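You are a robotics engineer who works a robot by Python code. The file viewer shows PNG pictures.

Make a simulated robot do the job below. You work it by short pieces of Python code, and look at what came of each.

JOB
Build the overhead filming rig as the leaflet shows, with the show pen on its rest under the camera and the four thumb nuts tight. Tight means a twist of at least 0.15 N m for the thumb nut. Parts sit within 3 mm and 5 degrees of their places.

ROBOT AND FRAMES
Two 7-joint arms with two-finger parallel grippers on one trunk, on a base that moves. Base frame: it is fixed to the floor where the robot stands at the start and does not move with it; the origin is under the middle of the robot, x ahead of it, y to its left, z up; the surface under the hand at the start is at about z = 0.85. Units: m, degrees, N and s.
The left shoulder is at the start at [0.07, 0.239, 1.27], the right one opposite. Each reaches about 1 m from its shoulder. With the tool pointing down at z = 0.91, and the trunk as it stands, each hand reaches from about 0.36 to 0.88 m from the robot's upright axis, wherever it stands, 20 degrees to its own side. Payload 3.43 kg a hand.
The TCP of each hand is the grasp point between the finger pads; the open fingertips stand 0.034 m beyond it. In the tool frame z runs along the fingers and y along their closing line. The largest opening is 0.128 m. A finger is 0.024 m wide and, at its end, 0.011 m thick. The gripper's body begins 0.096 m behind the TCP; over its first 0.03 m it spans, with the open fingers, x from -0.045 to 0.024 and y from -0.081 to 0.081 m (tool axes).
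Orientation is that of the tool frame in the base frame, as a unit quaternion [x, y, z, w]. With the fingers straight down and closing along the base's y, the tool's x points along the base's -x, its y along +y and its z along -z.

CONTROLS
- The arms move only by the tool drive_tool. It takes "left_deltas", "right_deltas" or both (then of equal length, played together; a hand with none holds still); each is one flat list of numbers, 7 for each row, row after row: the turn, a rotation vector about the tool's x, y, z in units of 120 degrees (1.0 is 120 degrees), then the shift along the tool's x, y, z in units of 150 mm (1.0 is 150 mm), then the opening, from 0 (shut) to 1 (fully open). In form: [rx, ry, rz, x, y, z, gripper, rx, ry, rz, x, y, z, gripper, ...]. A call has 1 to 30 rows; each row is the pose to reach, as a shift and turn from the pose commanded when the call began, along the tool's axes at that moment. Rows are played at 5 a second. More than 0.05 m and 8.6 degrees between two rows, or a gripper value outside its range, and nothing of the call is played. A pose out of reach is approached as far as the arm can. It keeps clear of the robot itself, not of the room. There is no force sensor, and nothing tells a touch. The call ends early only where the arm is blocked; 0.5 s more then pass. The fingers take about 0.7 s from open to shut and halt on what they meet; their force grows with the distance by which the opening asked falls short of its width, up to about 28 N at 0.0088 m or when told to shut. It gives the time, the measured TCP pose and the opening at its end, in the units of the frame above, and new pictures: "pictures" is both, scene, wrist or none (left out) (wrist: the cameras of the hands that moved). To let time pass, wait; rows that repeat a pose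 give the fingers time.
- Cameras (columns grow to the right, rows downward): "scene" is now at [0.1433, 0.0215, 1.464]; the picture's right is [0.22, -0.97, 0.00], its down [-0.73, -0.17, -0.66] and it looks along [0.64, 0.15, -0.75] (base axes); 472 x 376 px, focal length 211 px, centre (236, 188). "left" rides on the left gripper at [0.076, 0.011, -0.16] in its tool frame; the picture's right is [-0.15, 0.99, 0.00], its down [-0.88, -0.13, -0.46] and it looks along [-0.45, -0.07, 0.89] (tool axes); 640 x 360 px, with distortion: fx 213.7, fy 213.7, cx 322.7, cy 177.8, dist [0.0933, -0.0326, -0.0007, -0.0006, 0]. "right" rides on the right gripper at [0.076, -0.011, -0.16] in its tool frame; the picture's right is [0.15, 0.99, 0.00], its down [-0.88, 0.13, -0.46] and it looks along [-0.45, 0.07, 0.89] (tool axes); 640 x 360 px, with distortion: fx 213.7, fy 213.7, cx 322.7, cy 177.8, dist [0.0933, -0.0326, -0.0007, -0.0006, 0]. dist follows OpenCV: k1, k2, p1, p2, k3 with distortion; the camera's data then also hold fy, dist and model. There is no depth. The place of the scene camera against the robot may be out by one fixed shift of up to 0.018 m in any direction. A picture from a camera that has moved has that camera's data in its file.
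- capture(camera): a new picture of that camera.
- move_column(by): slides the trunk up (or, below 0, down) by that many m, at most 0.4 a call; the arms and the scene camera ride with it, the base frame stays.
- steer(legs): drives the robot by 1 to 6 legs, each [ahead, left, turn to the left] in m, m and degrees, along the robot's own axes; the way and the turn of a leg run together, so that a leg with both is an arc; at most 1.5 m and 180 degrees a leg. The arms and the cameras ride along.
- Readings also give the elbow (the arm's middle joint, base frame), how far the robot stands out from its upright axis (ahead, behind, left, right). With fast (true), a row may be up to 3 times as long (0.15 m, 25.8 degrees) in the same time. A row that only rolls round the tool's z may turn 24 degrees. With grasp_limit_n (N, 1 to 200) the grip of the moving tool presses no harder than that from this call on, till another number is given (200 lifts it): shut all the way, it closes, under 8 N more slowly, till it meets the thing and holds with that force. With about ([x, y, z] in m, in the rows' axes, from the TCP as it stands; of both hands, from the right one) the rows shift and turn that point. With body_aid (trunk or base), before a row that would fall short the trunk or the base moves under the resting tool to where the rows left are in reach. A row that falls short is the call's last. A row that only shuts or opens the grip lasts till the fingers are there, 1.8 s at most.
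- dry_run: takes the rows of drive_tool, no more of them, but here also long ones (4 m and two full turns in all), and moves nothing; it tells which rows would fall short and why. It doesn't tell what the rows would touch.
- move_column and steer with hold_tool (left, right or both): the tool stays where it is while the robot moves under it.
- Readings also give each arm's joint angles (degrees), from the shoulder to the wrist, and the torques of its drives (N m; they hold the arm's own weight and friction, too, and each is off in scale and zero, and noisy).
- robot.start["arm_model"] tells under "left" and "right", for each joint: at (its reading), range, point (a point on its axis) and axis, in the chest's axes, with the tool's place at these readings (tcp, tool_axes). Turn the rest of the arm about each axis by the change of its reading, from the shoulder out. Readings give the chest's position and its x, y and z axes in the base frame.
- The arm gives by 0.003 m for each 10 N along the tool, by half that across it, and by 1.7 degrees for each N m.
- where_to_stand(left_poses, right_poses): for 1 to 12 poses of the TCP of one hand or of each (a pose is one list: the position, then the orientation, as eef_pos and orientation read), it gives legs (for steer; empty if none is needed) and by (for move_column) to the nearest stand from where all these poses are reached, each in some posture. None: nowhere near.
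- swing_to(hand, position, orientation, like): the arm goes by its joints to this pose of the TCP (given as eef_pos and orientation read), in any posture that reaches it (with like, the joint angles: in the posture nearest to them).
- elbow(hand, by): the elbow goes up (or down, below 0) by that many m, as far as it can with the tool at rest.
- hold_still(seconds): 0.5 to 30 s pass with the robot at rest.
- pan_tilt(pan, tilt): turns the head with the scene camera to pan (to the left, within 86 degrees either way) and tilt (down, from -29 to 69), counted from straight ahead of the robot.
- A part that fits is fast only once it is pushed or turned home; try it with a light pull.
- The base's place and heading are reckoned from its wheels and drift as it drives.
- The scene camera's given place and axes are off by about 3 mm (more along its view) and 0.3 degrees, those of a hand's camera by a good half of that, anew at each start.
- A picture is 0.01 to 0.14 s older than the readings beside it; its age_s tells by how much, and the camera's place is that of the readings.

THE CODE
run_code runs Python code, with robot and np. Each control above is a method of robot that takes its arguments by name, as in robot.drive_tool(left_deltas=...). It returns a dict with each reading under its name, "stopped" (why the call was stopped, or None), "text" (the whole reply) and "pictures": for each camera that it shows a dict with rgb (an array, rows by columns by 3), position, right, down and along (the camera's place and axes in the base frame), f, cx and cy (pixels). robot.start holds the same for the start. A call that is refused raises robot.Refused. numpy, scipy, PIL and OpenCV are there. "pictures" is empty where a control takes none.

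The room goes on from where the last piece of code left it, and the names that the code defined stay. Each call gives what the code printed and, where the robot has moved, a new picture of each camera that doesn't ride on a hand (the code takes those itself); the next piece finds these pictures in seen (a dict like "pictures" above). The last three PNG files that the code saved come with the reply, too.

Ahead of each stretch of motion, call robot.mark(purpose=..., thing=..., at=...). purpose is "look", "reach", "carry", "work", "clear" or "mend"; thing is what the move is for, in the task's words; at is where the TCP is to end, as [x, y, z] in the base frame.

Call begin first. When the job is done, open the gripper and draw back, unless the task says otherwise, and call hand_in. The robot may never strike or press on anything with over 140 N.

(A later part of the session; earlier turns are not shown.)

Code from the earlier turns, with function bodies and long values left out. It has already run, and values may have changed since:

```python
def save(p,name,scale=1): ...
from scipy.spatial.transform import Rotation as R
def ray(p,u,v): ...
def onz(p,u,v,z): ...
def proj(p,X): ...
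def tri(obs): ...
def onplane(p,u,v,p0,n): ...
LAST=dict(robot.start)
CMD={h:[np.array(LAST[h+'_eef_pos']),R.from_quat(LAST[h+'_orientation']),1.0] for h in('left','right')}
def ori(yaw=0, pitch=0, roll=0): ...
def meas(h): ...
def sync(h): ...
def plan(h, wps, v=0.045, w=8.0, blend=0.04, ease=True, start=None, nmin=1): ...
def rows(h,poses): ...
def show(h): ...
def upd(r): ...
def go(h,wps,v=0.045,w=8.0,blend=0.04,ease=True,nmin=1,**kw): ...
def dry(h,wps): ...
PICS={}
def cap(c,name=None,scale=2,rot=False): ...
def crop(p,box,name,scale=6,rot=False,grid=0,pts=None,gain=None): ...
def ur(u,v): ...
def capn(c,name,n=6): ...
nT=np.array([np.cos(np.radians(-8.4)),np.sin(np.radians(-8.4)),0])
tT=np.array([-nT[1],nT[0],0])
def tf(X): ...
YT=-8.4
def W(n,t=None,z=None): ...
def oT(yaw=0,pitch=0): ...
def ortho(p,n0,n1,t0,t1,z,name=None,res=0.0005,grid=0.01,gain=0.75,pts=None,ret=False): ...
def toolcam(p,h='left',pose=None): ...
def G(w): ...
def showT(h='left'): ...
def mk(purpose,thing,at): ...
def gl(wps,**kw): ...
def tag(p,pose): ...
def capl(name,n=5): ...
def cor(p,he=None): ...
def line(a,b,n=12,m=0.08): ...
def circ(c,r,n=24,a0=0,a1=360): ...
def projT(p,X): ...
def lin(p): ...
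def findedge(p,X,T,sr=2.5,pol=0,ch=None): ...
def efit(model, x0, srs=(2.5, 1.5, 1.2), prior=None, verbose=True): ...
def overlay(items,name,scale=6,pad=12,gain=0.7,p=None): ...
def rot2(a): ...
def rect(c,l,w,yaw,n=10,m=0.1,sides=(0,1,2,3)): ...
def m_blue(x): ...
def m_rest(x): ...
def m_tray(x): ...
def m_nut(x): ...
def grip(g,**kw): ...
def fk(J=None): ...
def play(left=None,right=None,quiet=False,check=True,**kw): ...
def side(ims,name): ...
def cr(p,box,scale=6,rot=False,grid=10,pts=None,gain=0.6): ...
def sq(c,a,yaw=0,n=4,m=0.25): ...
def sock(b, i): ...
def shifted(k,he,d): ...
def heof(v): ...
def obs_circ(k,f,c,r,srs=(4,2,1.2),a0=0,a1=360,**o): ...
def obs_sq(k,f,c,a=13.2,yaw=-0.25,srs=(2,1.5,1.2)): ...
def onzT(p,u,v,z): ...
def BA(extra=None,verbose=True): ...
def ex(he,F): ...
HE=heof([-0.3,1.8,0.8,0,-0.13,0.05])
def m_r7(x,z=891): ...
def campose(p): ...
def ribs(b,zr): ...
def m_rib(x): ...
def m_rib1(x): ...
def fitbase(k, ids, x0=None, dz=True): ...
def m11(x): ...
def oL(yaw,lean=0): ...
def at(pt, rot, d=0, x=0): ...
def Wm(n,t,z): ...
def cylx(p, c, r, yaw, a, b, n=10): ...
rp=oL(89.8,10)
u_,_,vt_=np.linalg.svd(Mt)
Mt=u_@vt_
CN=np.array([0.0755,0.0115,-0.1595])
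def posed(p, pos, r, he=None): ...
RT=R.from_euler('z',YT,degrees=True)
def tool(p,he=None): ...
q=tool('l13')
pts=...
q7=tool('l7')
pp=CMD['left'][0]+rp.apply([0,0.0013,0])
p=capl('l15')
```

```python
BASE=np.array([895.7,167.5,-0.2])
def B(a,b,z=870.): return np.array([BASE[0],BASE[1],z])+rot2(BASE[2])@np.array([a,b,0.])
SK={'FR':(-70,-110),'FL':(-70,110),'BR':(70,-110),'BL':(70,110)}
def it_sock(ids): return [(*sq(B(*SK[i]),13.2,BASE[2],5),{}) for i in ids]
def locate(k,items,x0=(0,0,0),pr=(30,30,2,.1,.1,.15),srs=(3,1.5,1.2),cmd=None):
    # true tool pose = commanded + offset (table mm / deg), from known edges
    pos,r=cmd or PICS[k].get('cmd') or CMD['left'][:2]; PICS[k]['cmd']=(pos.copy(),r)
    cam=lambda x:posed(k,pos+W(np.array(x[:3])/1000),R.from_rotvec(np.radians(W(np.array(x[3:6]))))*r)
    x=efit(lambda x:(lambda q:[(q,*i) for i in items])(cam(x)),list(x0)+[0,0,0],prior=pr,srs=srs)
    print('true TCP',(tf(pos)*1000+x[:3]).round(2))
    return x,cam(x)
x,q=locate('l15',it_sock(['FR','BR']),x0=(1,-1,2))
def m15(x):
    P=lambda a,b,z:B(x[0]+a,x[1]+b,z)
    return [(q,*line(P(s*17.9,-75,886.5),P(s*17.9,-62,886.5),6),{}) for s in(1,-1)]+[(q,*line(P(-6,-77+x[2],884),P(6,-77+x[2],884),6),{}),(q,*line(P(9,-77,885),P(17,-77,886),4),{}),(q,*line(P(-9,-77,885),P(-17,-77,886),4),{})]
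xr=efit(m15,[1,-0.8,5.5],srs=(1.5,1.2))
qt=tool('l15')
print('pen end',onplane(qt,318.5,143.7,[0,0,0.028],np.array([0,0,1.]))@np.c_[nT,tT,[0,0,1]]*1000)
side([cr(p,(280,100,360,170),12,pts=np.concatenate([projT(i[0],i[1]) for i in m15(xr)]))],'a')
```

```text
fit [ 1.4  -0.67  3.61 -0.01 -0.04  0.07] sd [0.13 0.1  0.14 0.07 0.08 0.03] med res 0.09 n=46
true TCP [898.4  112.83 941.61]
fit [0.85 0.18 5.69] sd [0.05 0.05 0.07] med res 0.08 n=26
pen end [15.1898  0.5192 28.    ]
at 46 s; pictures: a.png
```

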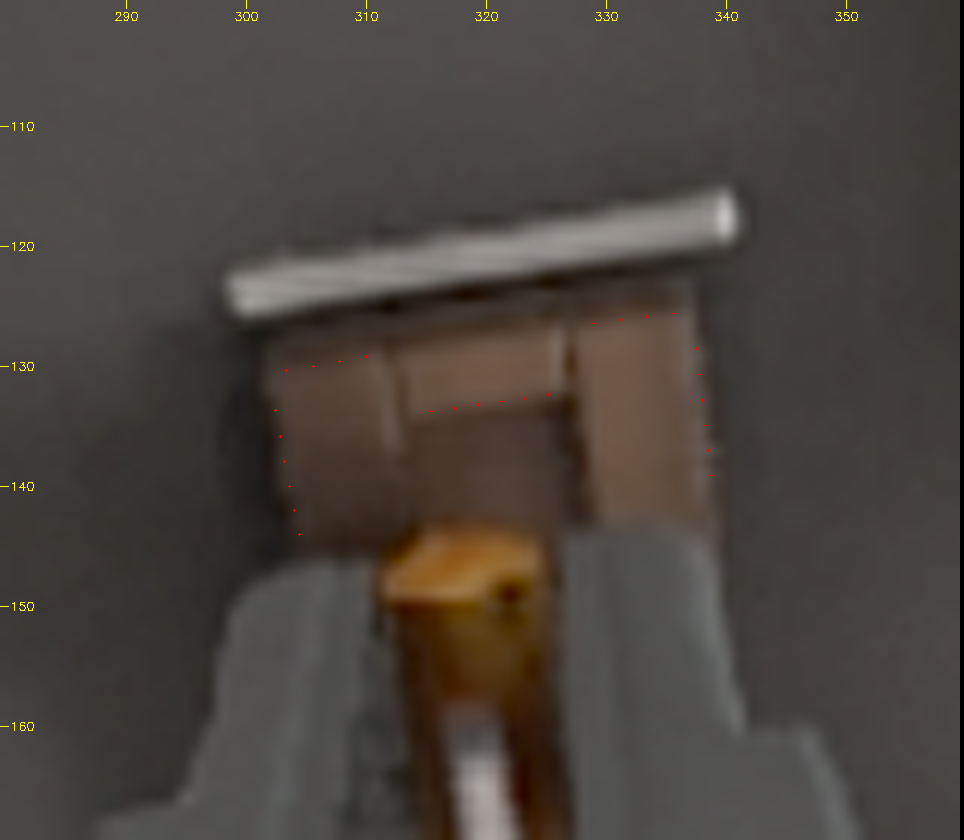

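```python
mk('carry','show pen',Wm(895.2,113.4,918))
gl([(Wm(895.2,113.4,926),None),(Wm(895.2,113.4,918),None)],v=0.008,blend=0.003)
mk('clear','show pen',Wm(895.2,140,975))
grip(G(0.022))
gl([(Wm(895.2,113.4,945),None,G(0.04)),(Wm(885,160,985),oT(75),G(0.06))],v=0.03)
p=capl('l16')
side([ortho(p,0.79,1.02,0.02,0.31,0.885,res=0.00025,grid=0.01,gain=0.5)],'a')
```

```text
T pos [896.3 112.5 921.4] cmd [895.2 113.4 918. ] rot err [ 0.25 -0.06 -0.16] w 0.0131 J [65.2, 55.3, -79.6, 76.4, -101.5, 76.9, -40.1] tq [21.93, 7.53, 11.1, 0.05, -0.09, -0.04, -0.01] elbow [0.6578 0.3447 1.2443] chest z 1.3504 t 47.6
T pos [896.1 112.6 921.4] cmd [895.2 113.4 918. ] rot err [-0.08 -0.09  0.  ] w 0.0221 J [65.2, 55.3, -79.5, 76.3, -101.4, 76.8, -40.2] tq [21.81, 7.68, 10.14, -0.27, -0.27, 0.35, 0.01] elbow [0.6578 0.3447 1.2443] chest z 1.3504 t 48.1
T pos [885.2 159.  986.7] cmd [885. 160. 985.] rot err [-0.09 -0.24 -0.17] w 0.0606 J [68.8, 63.3, -78.1, 84.1, -98.8, 81.6, -55.6] tq [21.28, 8.16, 11.85, -0.04, -0.28, 0.13, -0.01] elbow [0.6387 0.3932 1.279 ] chest z 1.3504 t 49.7
at 50 s; pictures: scene, a.png
```

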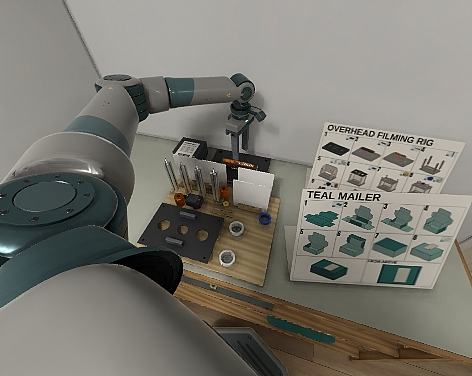

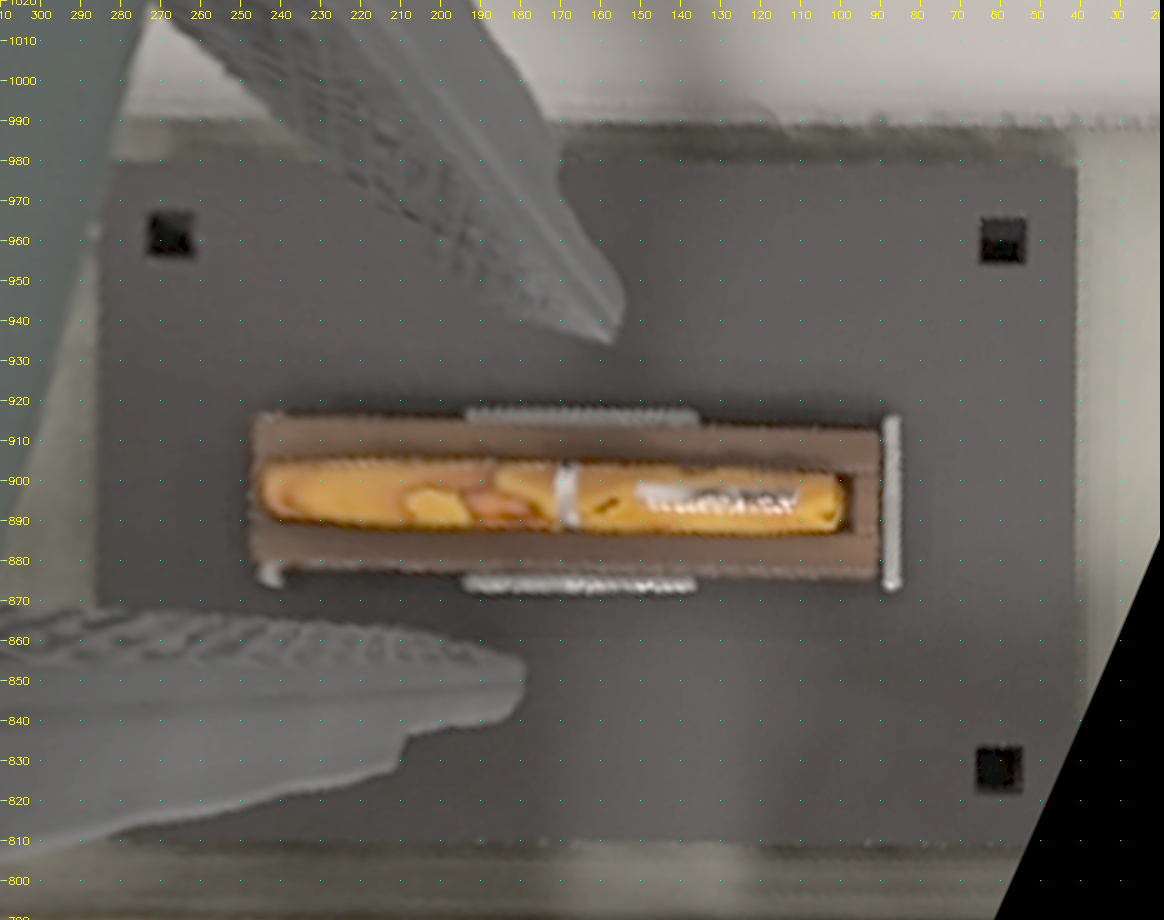

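```python
x,q=locate('l16',it_sock(['FR','BR','BL']),x0=(0,-1,2))
efit(lambda x:[(q,*line([x[0],100,860],[x[0]+x[1],180,860],16),{})],[779,0],srs=(3,2))
efit(lambda x:[(q,*line([x[0],100,850],[x[0]+x[1],160,850],16),{})],[1007,0],srs=(3,2))
efit(lambda x:[(q,*line(B(-x[0],-60),B(-x[0],20),16),{}),(q,*line(B(x[1],-110),B(x[1],-20),16),{}),(q,*line(B(0,-x[2]),B(60,-x[2]),16),{})],[90,90,130],srs=(3,2))
side([cr(q,(150,0,480,240),4)],'a')
sc=capn('scene','s4',6); side([cr(sc,(205,135,280,185),14)],'b')
```

```text
fit [ 0.81 -1.14  0.76 -0.1  -0.02  0.2 ] sd [0.12 0.09 0.09 0.04 0.05 0.01] med res 0.07 n=66
true TCP [885.81 158.86 985.76]
fit [778.57   0.13] sd [0.13 0.24] med res 0.12 n=16
fit [1006.72    0.17] sd [0.11 0.19] med res 0.08 n=16
fit [ 89.84  90.16 129.78] sd [0.08 0.07 0.04] med res 0.11 n=46
at 50 s; pictures: a.png, b.png
```

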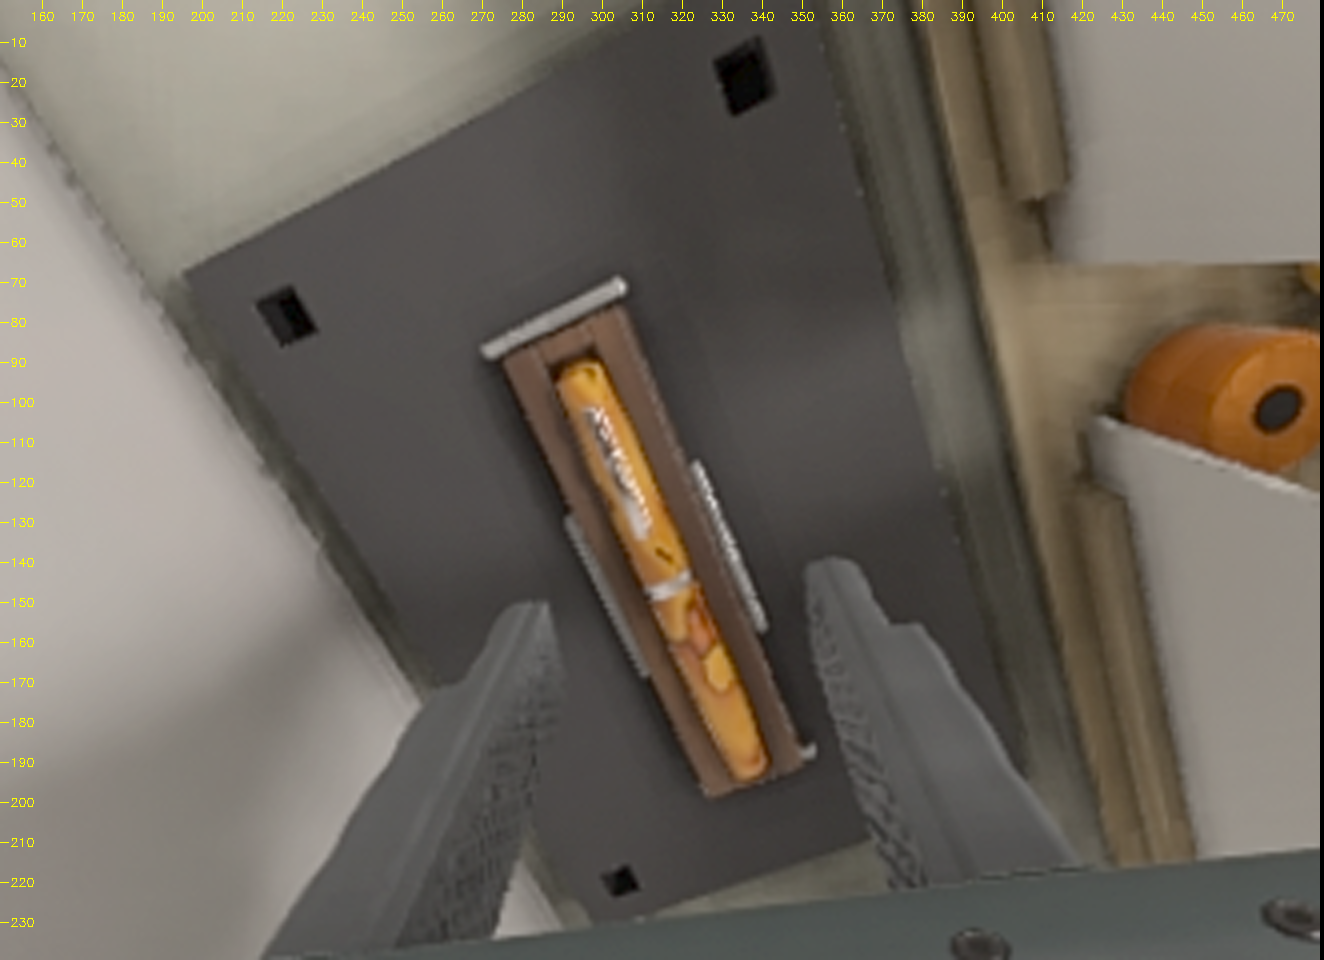

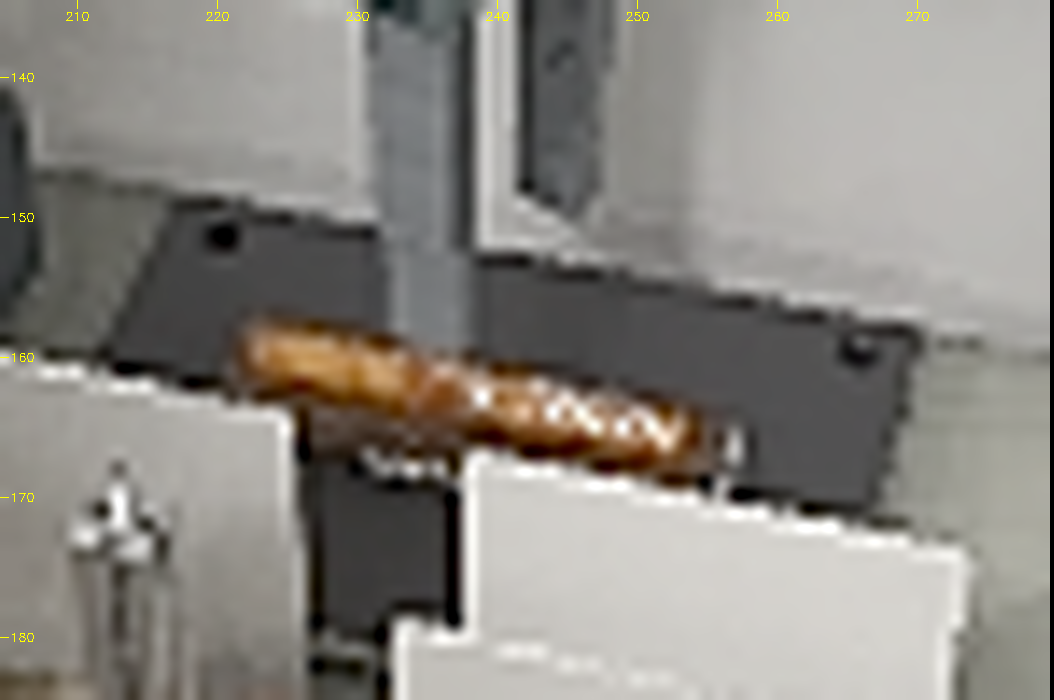

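```python
mk('reach','base plate',Wm(895,168.5,901))
gl([(Wm(895,168.5,935),oT(89.8)),(Wm(895,168.5,901),oT(89.8))],v=0.02,blend=0.015)
p=capl('l17'); print((tf(campose(p)[0])*1000).round(1))
def it_rib():
    P=lambda a,b:B(a,b,874.3)
    return [(*line(P(-20,-79.45),P(20,-79.45),8),{}),(*line(P(-20,-82.75),P(20,-82.75),8),{}),(*line(P(21.94,-81.8),P(21.94,-80.2),3),{}),(*line(P(-21.94,-81.8),P(-21.94,-80.2),3),{})]
x,q=locate('l17',it_rib()+it_sock(['BR'])+[(*line(B(90,-100),B(90,-30),10),{})],x0=(1,-1,3))
side([cr(q,(150,0,480,240),4,pts=projT(q,[B(70,-110),B(90,-50)]))],'a')
```

```text
T pos [895.5 168.1 906.2] cmd [895.  168.5 901. ] rot err [ 0.09 -0.08 -0.32] w 0.0605 J [62.1, 59.6, -78.7, 75.7, -100.7, 73.8, -45.2] tq [19.15, 8.2, 10.1, -0.07, -0.17, 0.05, -0.01] elbow [0.6417 0.3759 1.2438] chest z 1.3499 t 51.5
[897.8 167.3 906.1]
fit [ 1.4  -1.75  4.28 -0.16  0.04 -0.34] sd [0.12 0.1  0.36 0.17 0.1  0.04] med res 0.12 n=58
true TCP [896.4  166.75 905.28]
at 52 s; pictures: scene, a.png
```

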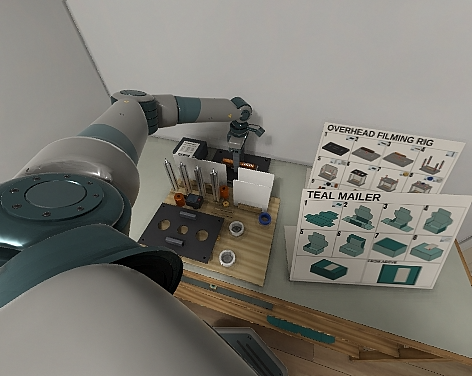

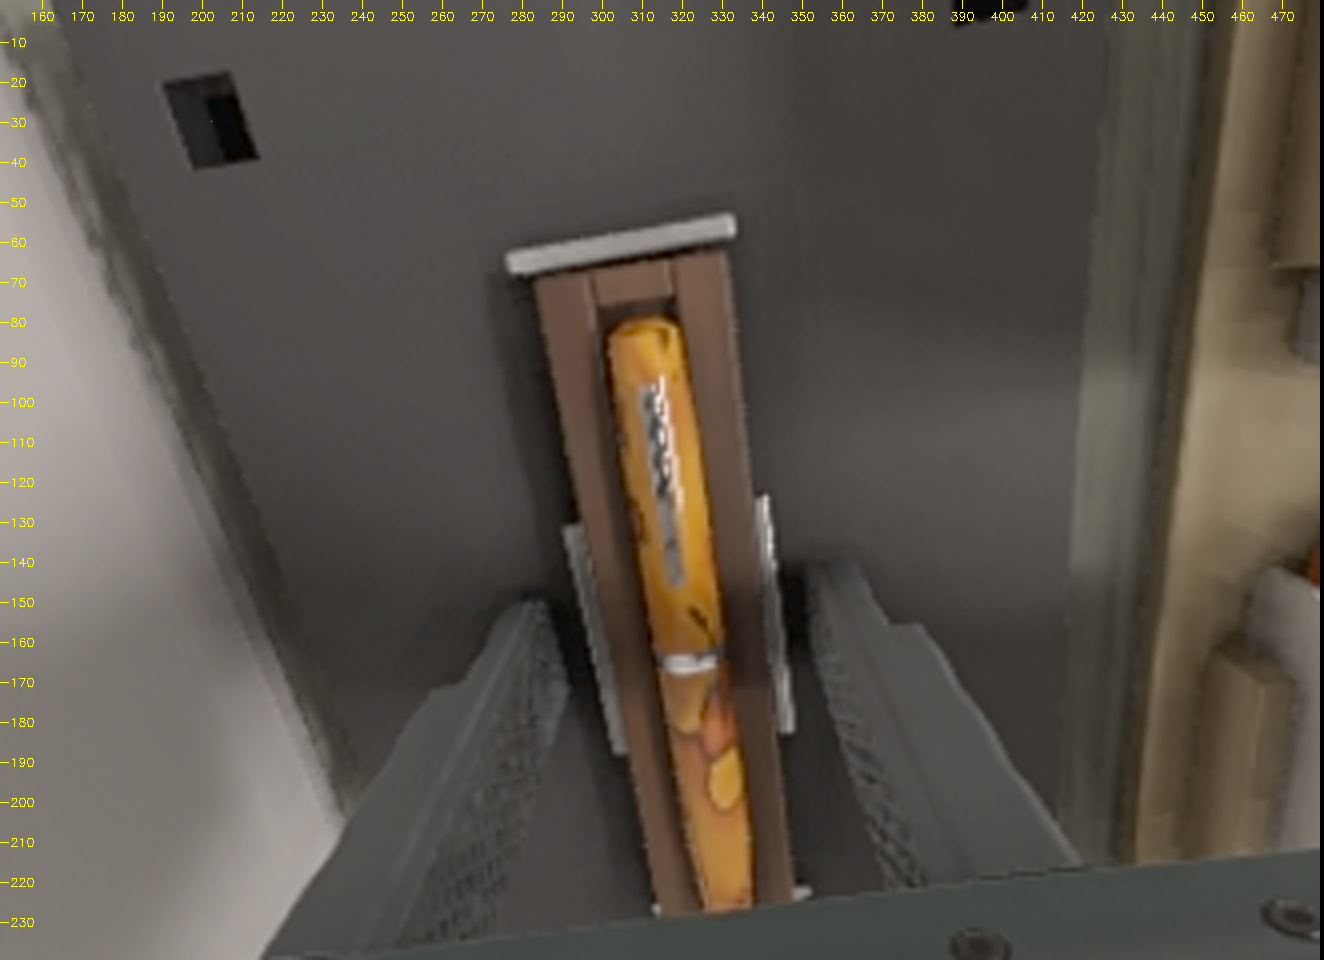

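```python
mk('work','base plate',Wm(870,168.5,901.5))
grip(G(0.039))
if LAST['left_grip_width']>0.042:
    gl([(Wm(885,168.5,901.6),None)],v=0.004)
p=capl('l18'); print((tf(campose(p)[0])*1000).round(1))
side([cr(p,(150,0,480,240),4)],'a')
```

```text
T pos [895.5 166.3 906.9] cmd [895.  168.5 901. ] rot err [ 0.    0.   -0.16] w 0.0459 J [62.1, 59.5, -78.7, 75.6, -100.6, 73.9, -45.1] tq [20.38, 8.47, 10.33, -0.98, -0.63, -0.33, -0.07] elbow [0.6417 0.3759 1.2438] chest z 1.3498 t 52.2
T pos [895.2 166.4 906.8] cmd [885.  168.5 901.6] rot err [ 0.03 -0.49  0.  ] w 0.0459 J [62.0, 60.4, -78.6, 77.5, -101.2, 73.6, -43.8] tq [9.97, 7.46, 5.33, 4.79, 3.2, 3.58, 0.04] elbow [0.6397 0.3752 1.2433] chest z 1.3498 t 53.5
[895.7 166.6 903.9]
at 54 s; pictures: scene, a.png
```

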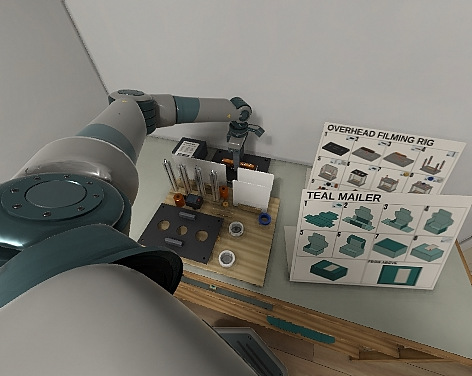

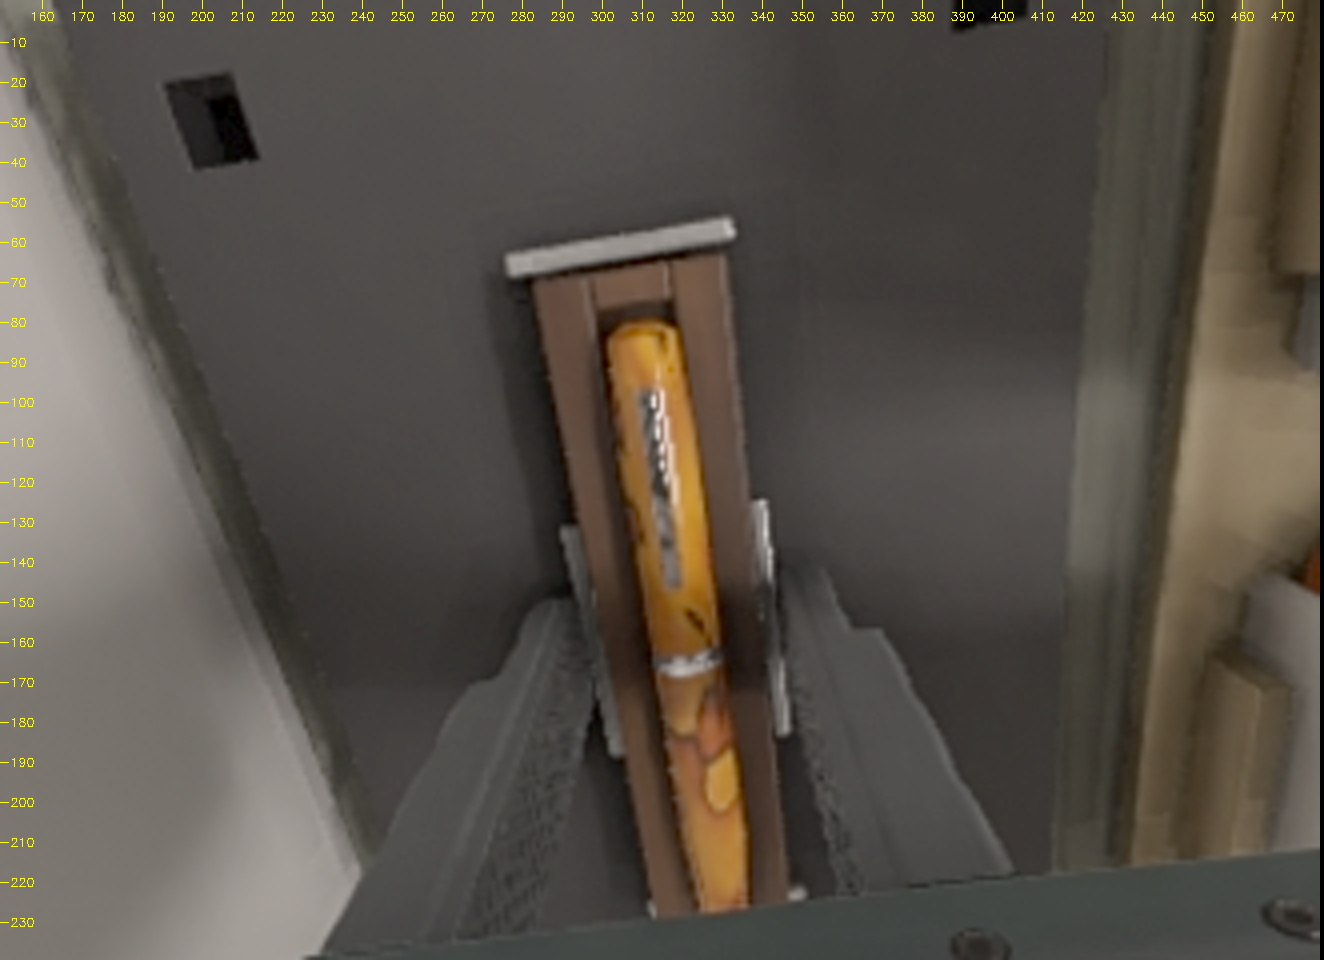

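```python
def wrench(tq0,tq=None,pt=None,full=False):
    tq=np.array(LAST['left_joint torques'] if tq is None else tq); pts,axs=fk(); pt=pts[7] if pt is None else pt
    Jv=np.cross(axs,pt-pts[:7]); d=tq-np.array(tq0); wt=1/np.array([.7,.5,.5,.4,.15,.15,.1])
    A=np.c_[Jv,axs] if full else Jv
    f=np.linalg.lstsq(A*wt[:,None],d*wt,rcond=None)[0]   # force that the hand puts on the world
    return np.r_[tf(f[:3]),tf(f[3:])] if full else tf(f)
tip=meas('left')[0]+np.array([0,0,-0.034])
print(wrench([21.5,9.0,11.3,-0.15,-0.3,0.2,0],pt=tip),wrench([21.5,9.0,11.3,-0.15,-0.3,0.2,0],pt=tip,full=True))
print(wrench([21.5,9.0,11.3,-0.15,-0.3,0.2,0],[19.15,8.2,10.1,-0.07,-0.17,0.05,-0.01],pt=tip))
```

```text
[-18.6661   0.0989  -4.304 ] [-25.9765   2.1722  -2.9839  -0.6884  -2.1322   0.0536]
[ 0.0828 -0.6121 -4.2435]
at 54 s; pictures: none, as the robot has not moved
```

```python
mk('work','base plate',Wm(878,168.5,902.5))
gl([(Wm(878,168.5,902.5),None)],v=0.003)
print(wrench([21.5,9.0,11.3,-0.15,-0.3,0.2,0],pt=tip))
p=capl('l19'); print((tf(campose(p)[0])*1000).round(1))
side([cr(p,(150,0,480,240),4)],'a')
```

```text
T pos [888.4 168.2 907.9] cmd [878.  168.5 902.5] rot err [-0.27 -1.89  0.  ] w 0.0459 J [61.5, 61.6, -78.7, 80.5, -102.5, 72.5, -41.6] tq [9.17, 7.87, 4.54, 5.11, 3.54, 4.05, -0.01] elbow [0.6361 0.3897 1.2456] chest z 1.3498 t 54.8
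[-20.6843   1.0618  -3.7291]
[889.3 167.3 906.4]
at 55 s; pictures: scene, a.png
```

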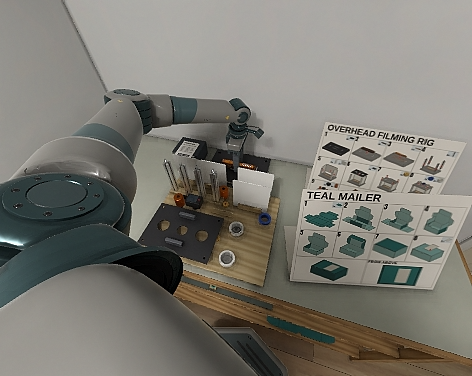

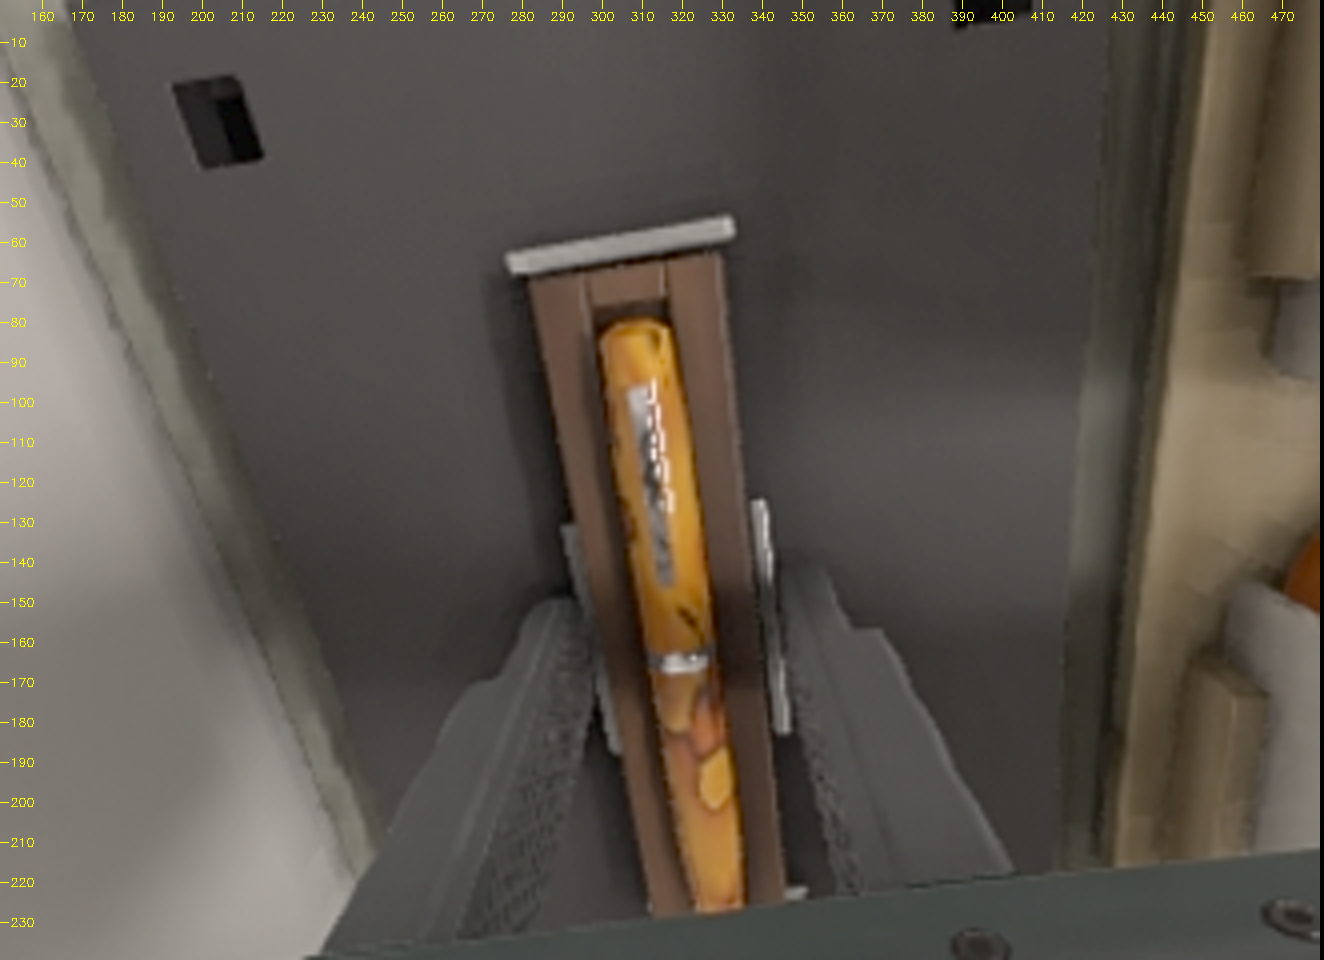

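```python
mk('work','base plate',Wm(871,168.5,902.5))
gl([(Wm(860.5,168.5,902.5),None)],v=0.005)
p=capl('l20'); print((tf(campose(p)[0])*1000).round(1))
print(onzT(p,414,200,870))
side([cr(p,(150,0,480,240),4)],'a')
```

```text
T pos [871.2 168.1 907.8] cmd [860.5 168.5 902.5] rot err [-0.18 -1.96  0.  ] w 0.0459 J [60.6, 63.4, -78.8, 84.8, -103.3, 72.1, -38.9] tq [9.08, 7.32, 4.55, 5.29, 3.92, 3.7, -0.07] elbow [0.6304 0.3996 1.2457] chest z 1.3498 t 56.6
[870.8 167.7 906.1]
[782.7087 230.1686 870.    ]
at 57 s; pictures: scene, a.png
```

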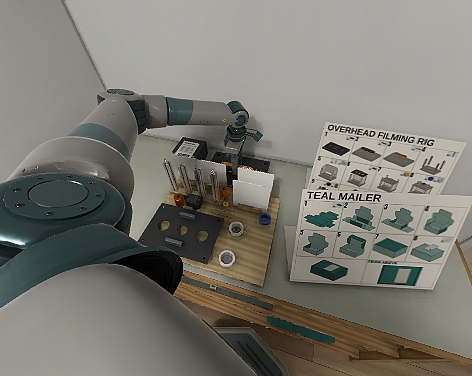

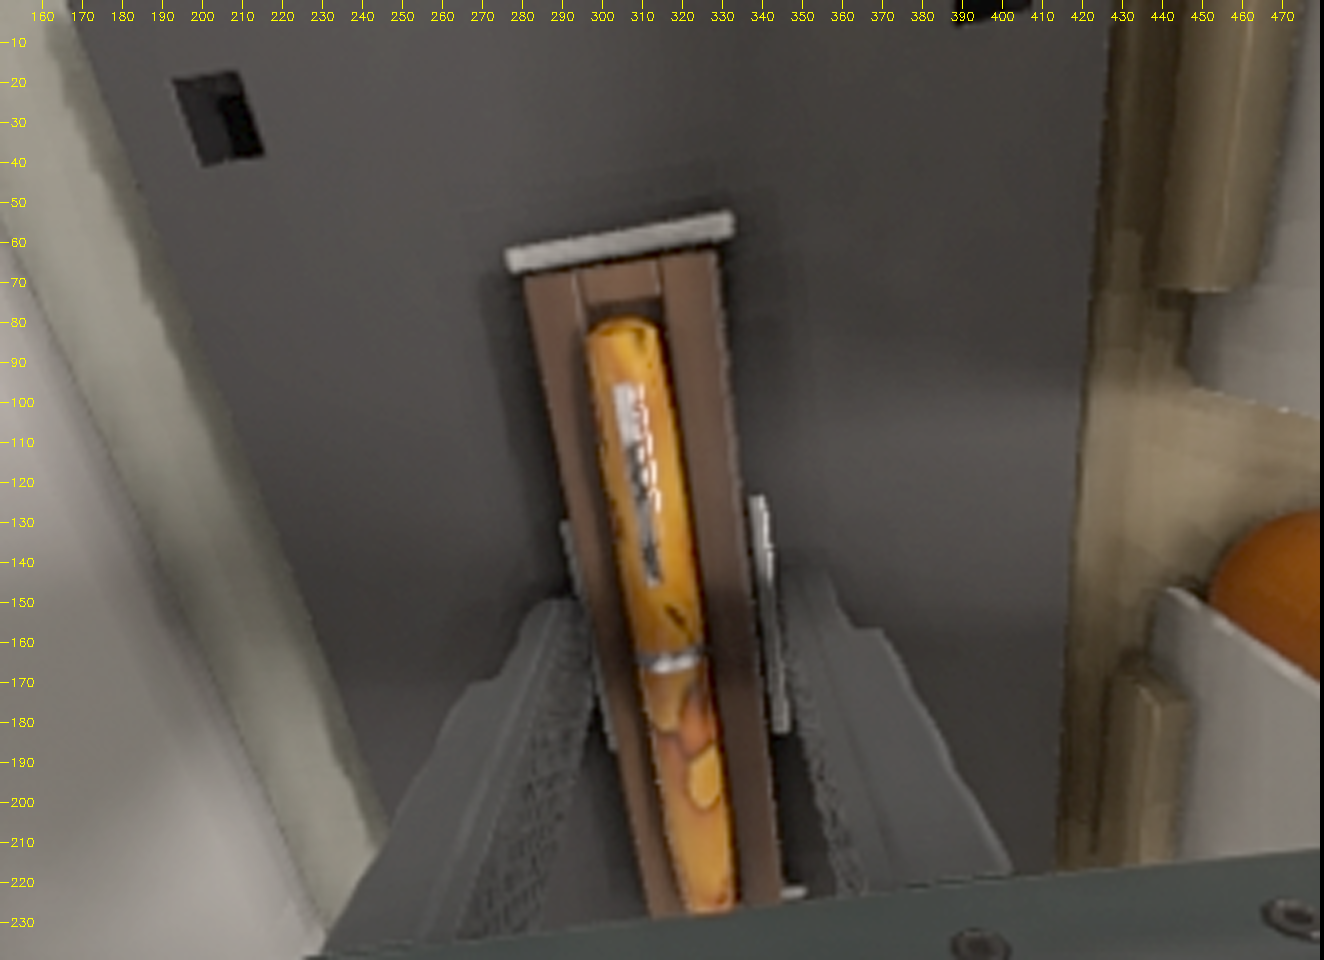

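```python
mk('clear','base plate',Wm(871.5,168.5,909))
gl([(Wm(871,168.5,902.5),None)],v=0.005)
grip(G(0.052))
gl([(Wm(871.3,168.5,909),None)],v=0.005)
p=capl('l21'); print((tf(campose(p)[0])*1000).round(1))
BASE=np.array([872.2,167.5,-0.2])
x,q=locate('l21',it_rib()+it_sock(['BR'])+[(*line(B(90,-100),B(90,-30),10),{}),(*line(B(-90,-60),B(-90,60),10),{})],x0=(0,-1,2),pr=(30,30,2,.1,.1,1))
def m_rest2(x):
    P=lambda a,b,z:B(x[0]+a,x[1]+b,z)+np.array([x[2]*b/77,0,0])
    return [(q,*line(P(s*x[3],-75,886.5),P(s*x[3],-35,886.5),10),{}) for s in(1,-1)]+[(q,*line(P(s*x[3],40,886.5),P(s*x[3],60,886.5),5),{}) for s in(1,-1)]+[(q,*line(P(9,-77,885),P(17,-77,886),4),{}),(q,*line(P(-9,-77,885),P(-17,-77,886),4),{})]
xr=efit(m_rest2,[2,0,0,17.9],srs=(2,1.5,1.2))
for b in(-45,35): efit(lambda x:[(q,*e,dict(ch=[1,0.5,-1.3])) for e in cylx(q,B(x[0],b,889),x[1],0,-15,15)],[2,7.4],srs=(2,1.5))
side([cr(q,(230,30,410,240),5,pts=np.concatenate([projT(i[0],i[1]) for i in m_rest2(xr)]))],'a')
```

```text
T pos [871.7 168.7 906.3] cmd [871.  168.5 902.5] rot err [-0.03 -0.73  0.  ] w 0.0457 J [60.8, 62.4, -78.7, 82.5, -102.1, 73.0, -40.6] tq [17.37, 8.78, 9.35, 0.79, 0.41, 0.82, -0.12] elbow [0.6352 0.3946 1.2454] chest z 1.3501 t 57.8
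T pos [868.8 168.3 907. ] cmd [871.  168.5 902.5] rot err [-0.24 -0.1   0.  ] w 0.052 J [60.8, 62.2, -78.7, 81.9, -101.4, 73.4, -41.1] tq [19.21, 8.97, 10.54, -0.63, -0.41, -0.13, -0.05] elbow [0.632  0.393  1.2451] chest z 1.3501 t 58.4
T pos [871.  166.7 911.2] cmd [871.3 168.5 909. ] rot err [-0.24 -0.1  -0.16] w 0.0517 J [61.2, 62.4, -78.5, 82.4, -101.4, 73.8, -41.0] tq [20.45, 10.53, 11.84, 0.3, -0.26, 0.26, 0.03] elbow [0.633  0.3926 1.2455] chest z 1.3501 t 59.6
[872.3 165.9 910.5]
fit [ 0.76 -2.17  1.42 -0.07 -0.09 -0.02] sd [0.18 0.09 0.25 0.13 0.14 0.05] med res 0.14 n=63
true TCP [872.06 166.33 910.42]
fit [ 0.95 -0.25  1.31 17.77] sd [0.07 0.09 0.1  0.06] med res 0.18 n=38
fit [1.09 7.  ] sd [0.12 0.12] med res 0.19 n=15
fit [2.41 7.1 ] sd [0.11 0.11] med res 0.21 n=20
at 60 s; pictures: scene, a.png
```

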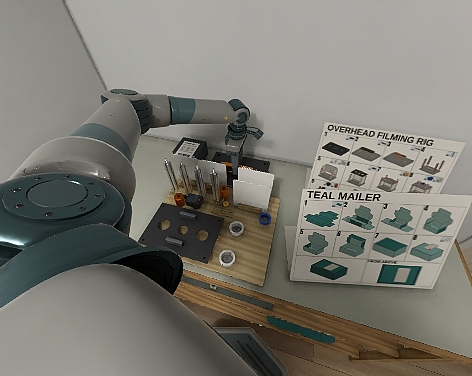

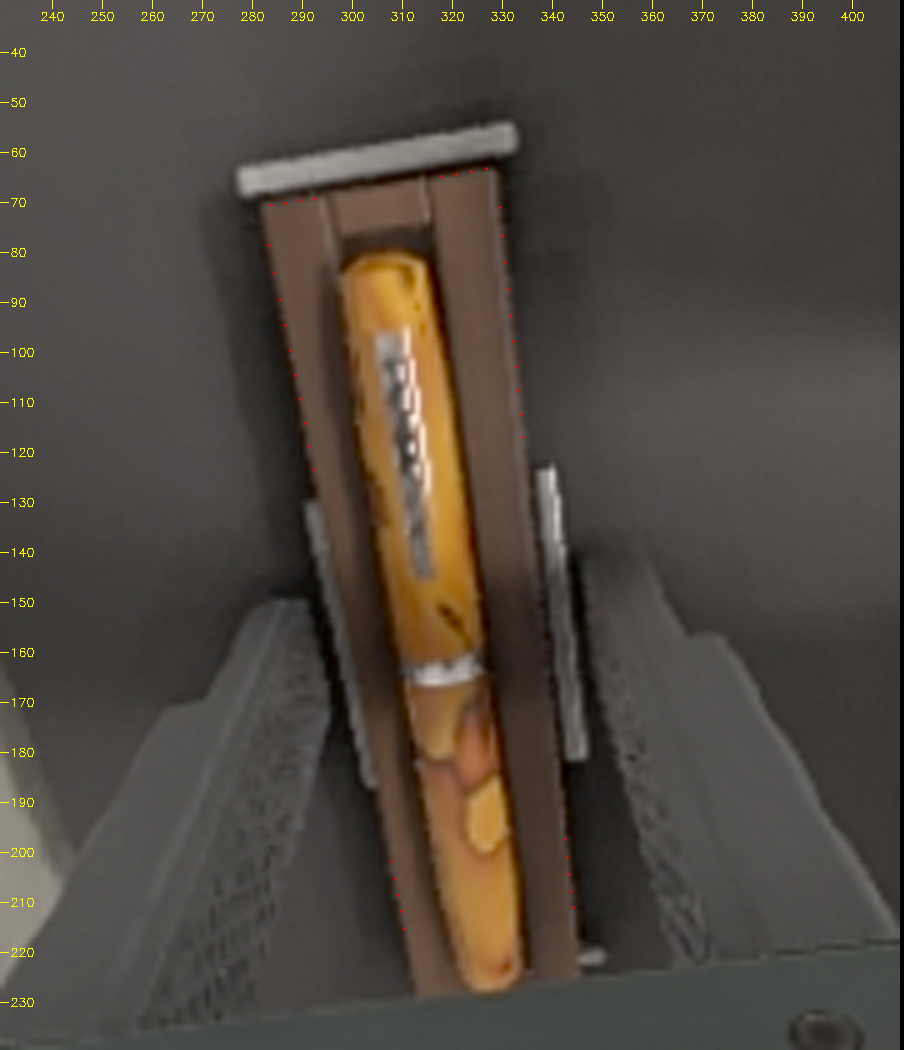

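```python
def Bi(X): return np.r_[(rot2(-BASE[2])@(np.array(X)-[BASE[0],BASE[1],0]))]
q21=q
for z in(887,889,891): print(z,'near',Bi(onzT(q21,306,79.7,z)),'far',Bi(onzT(q21,327.5,228,z)),'band',Bi(onzT(q21,317.3,163.5,z+7.3)))
print('tray band',onzT('l12',323.5,170,875),'near',onzT('l12',316.7,111.3,867.5),'far',onzT('l12',331,219.5,867.5))
# band and clip end by triangulation l16 + l17 (before the slide)
B1=BASE.copy(); BASE=np.array([895.7,167.5,-0.2])
x,q16=locate('l16',it_sock(['FR','BR','BL']),x0=(0,-1,2))
x,q17=locate('l17',it_rib()+it_sock(['BR'])+[(*line(B(90,-100),B(90,-30),10),{})],x0=(1,-1,3))
for z in(887,889,891): print(z,'l16 near',Bi(onzT(q16,293.2,90.3,z)),'far',Bi(onzT(q16,338,193.8,z)),'band',Bi(onzT(q16,317,145.7,z+7.3)),'l17 band',Bi(onzT(q17,321.5,165,z+7.3)))
BASE=B1
side([cr(q16,(275,75,355,205),7),cr('l12',(300,100,350,230),7),cr(q21,(290,60,350,100),10)],'a')
```

```text
887 near [  0.5058 -68.9875 887.    ] far [  4.3663  77.3956 887.    ] band [  2.4831  -2.3639 894.3   ]
889 near [  0.3497 -69.0664 889.    ] far [  4.1679  75.7098 889.    ] band [  2.298   -3.2079 896.3   ]
891 near [  0.1937 -69.1453 891.    ] far [  3.9695  74.024  891.    ] band [  2.1128  -4.052  898.3   ]
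tray band [650.5029 156.7574 875.    ] near [649.7394  92.6619 867.5   ] far [652.7755 234.3551 867.5   ]
fit [ 0.81 -1.14  0.76 -0.1  -0.02  0.2 ] sd [0.12 0.09 0.09 0.04 0.05 0.01] med res 0.07 n=66
true TCP [885.81 158.86 985.76]
fit [ 1.4  -1.75  4.28 -0.16  0.04 -0.34] sd [0.12 0.1  0.36 0.17 0.1  0.04] med res 0.12 n=58
true TCP [896.4  166.75 905.28]
887 l16 near [ -2.4646 -69.1731 887.    ] far [  0.3665  75.1369 887.    ] band [ -2.1238  -3.165  894.3   ] l17 band [ -0.5511  -2.19   894.3   ]
889 l16 near [ -2.7696 -69.2402 889.    ] far [  0.0396  73.9492 889.    ] band [ -2.4404  -3.7616 896.3   ] l17 band [ -0.6969  -3.0521 896.3   ]
891 l16 near [ -3.0746 -69.3074 891.    ] far [ -0.2874  72.7614 891.    ] band [ -2.7571  -4.3583 898.3   ] l17 band [ -0.8427  -3.9142 898.3   ]
at 60 s; pictures: a.png
```

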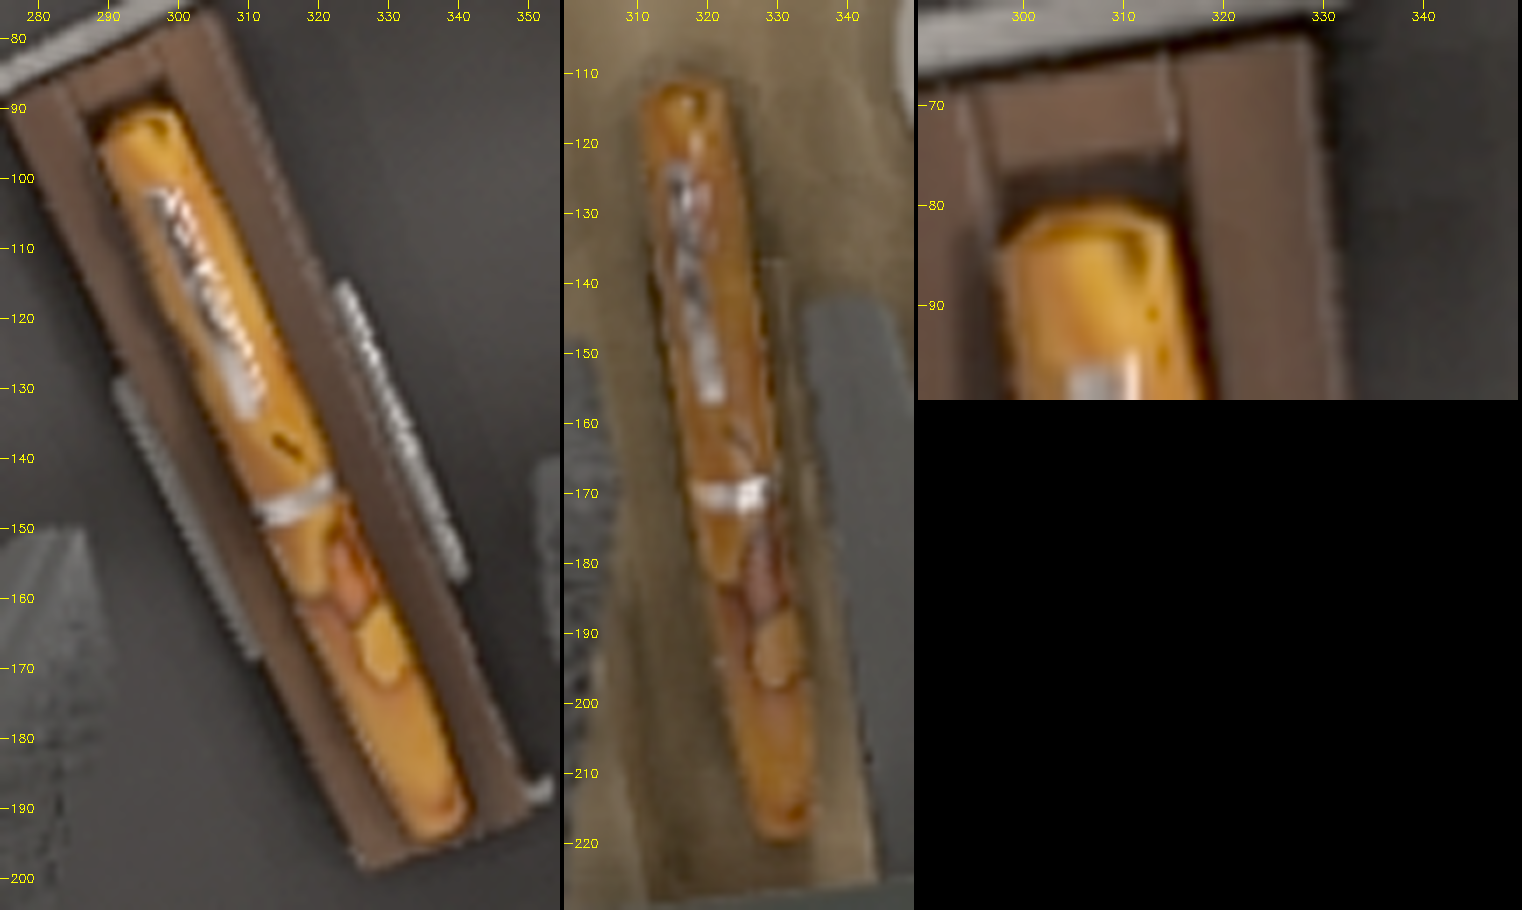

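```python
mk('mend','pen rest',Wm(871,168.5,909.5))
pp=Wm(871,168.5,909.5); rr=CMD['left'][1]
play(left=[(pp,rr,G(w)) for w in(0.044,0.040,0.0365,0.033,0.033,0.033)])
mk('clear','pen rest',Wm(865,168.5,1000))
grip(G(0.048))
gl([(Wm(871,168.5,945),None,G(0.06)),(Wm(860,165,1000),oT(70),G(0.07))],v=0.035)
p=capl('l22'); print((tf(campose(p)[0])*1000).round(1))
BASE[:]=fitbase('l22',['FR','BR','BL'])[:3]
x,q=locate('l22',it_sock(['FR','BR','BL']),x0=(0,-1,2))
xr=efit(m_rest2,[0,0,0,17.9],srs=(2,1.5,1.2))
for b in(-45,35): efit(lambda x:[(q,*e,dict(ch=[1,0.5,-1.3])) for e in cylx(q,B(x[0],b,892),x[1],0,-15,15)],[1,7.4],srs=(2,1.5))
side([ortho(q,0.75,1.02,0.02,0.31,0.888,res=0.00025,grid=0.01,gain=0.5)],'a')
```

```text
T pos [870.8 167.6 911.9] cmd [871.  168.5 909.5] rot err [-0.21 -0.42  0.  ] w 0.0356 J [61.2, 62.6, -78.4, 82.8, -101.7, 73.8, -40.7] tq [19.46, 10.82, 11.17, -0.12, -0.34, 0.36, -0.02] elbow [0.6314 0.3944 1.2489] chest z 1.3501 t 61.1
T pos [872.4 168.4 912.3] cmd [871.  168.5 909.5] rot err [-0.14 -0.33  0.  ] w 0.0479 J [61.2, 62.6, -78.4, 82.7, -101.6, 73.8, -40.8] tq [20.24, 9.79, 11.41, -0.18, -0.36, 0.2, 0.05] elbow [0.6314 0.3944 1.2489] chest z 1.3509 t 61.9
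T pos [ 859.9  165.2 1001.4] cmd [ 860.  165. 1000.] rot err [-0.05 -0.48 -0.16] w 0.0694 J [68.9, 66.8, -77.8, 91.3, -98.9, 82.4, -56.9] tq [19.89, 7.37, 12.36, -0.45, -0.18, 0.29, 0.0] elbow [0.629  0.413  1.2841] chest z 1.3512 t 63.5
[ 859.1  164.5 1000.6]
fit [871.56 166.69  -0.53  -0.05] sd [0.02 0.02 0.01 0.05] med res 0.04 n=52
fit [ 0.26 -0.6   1.1  -0.05 -0.05 -0.1 ] sd [0.09 0.06 0.06 0.02 0.03 0.01] med res 0.04 n=66
true TCP [ 860.26  164.4  1001.1 ]
fit [-0.43 -2.08 -0.08 18.22] sd [0.12 0.1  0.17 0.1 ] med res 0.17 n=38
fit [0.06 6.92] sd [0.09 0.09] med res 0.16 n=20
fit [-0.84  6.95] sd [0.1 0.1] med res 0.15 n=20
at 63 s; pictures: scene, a.png
```

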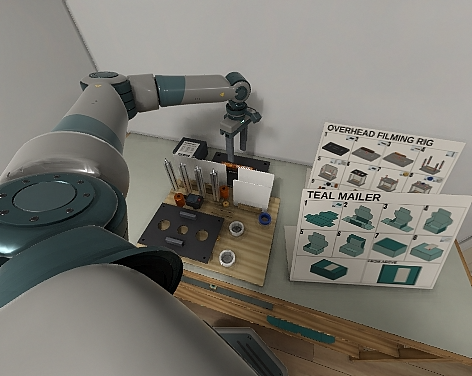

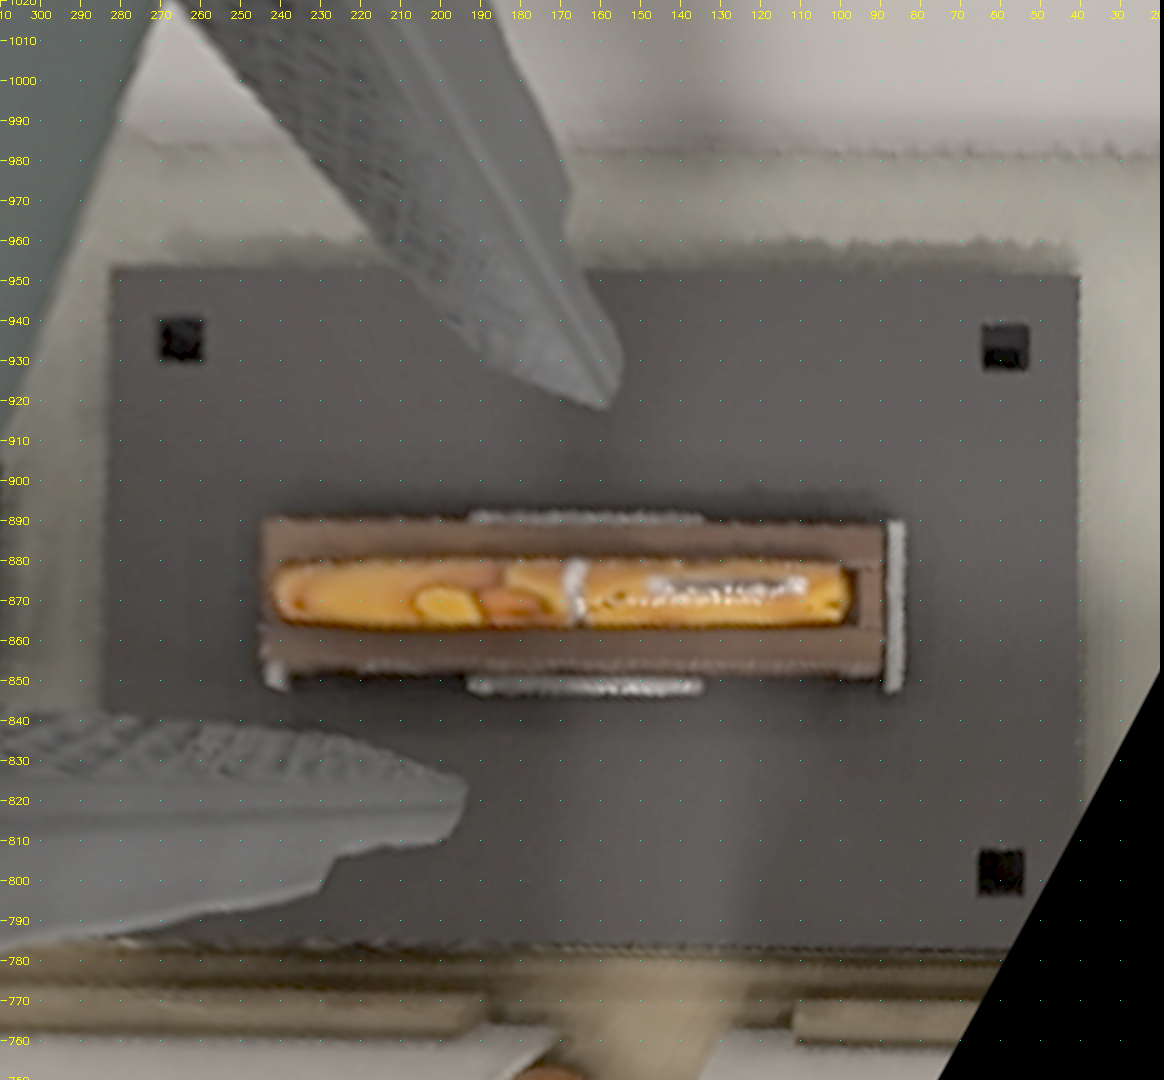

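```python
side([cr('l22',(400,0,640,360),3),cr('l7',(560,180,640,320),8)],'a')
side([cr('l6',(520,200,640,290),8),cr('l3',(580,270,640,340),10)],'b')
```

```text
at 63 s; pictures: a.png, b.png
```

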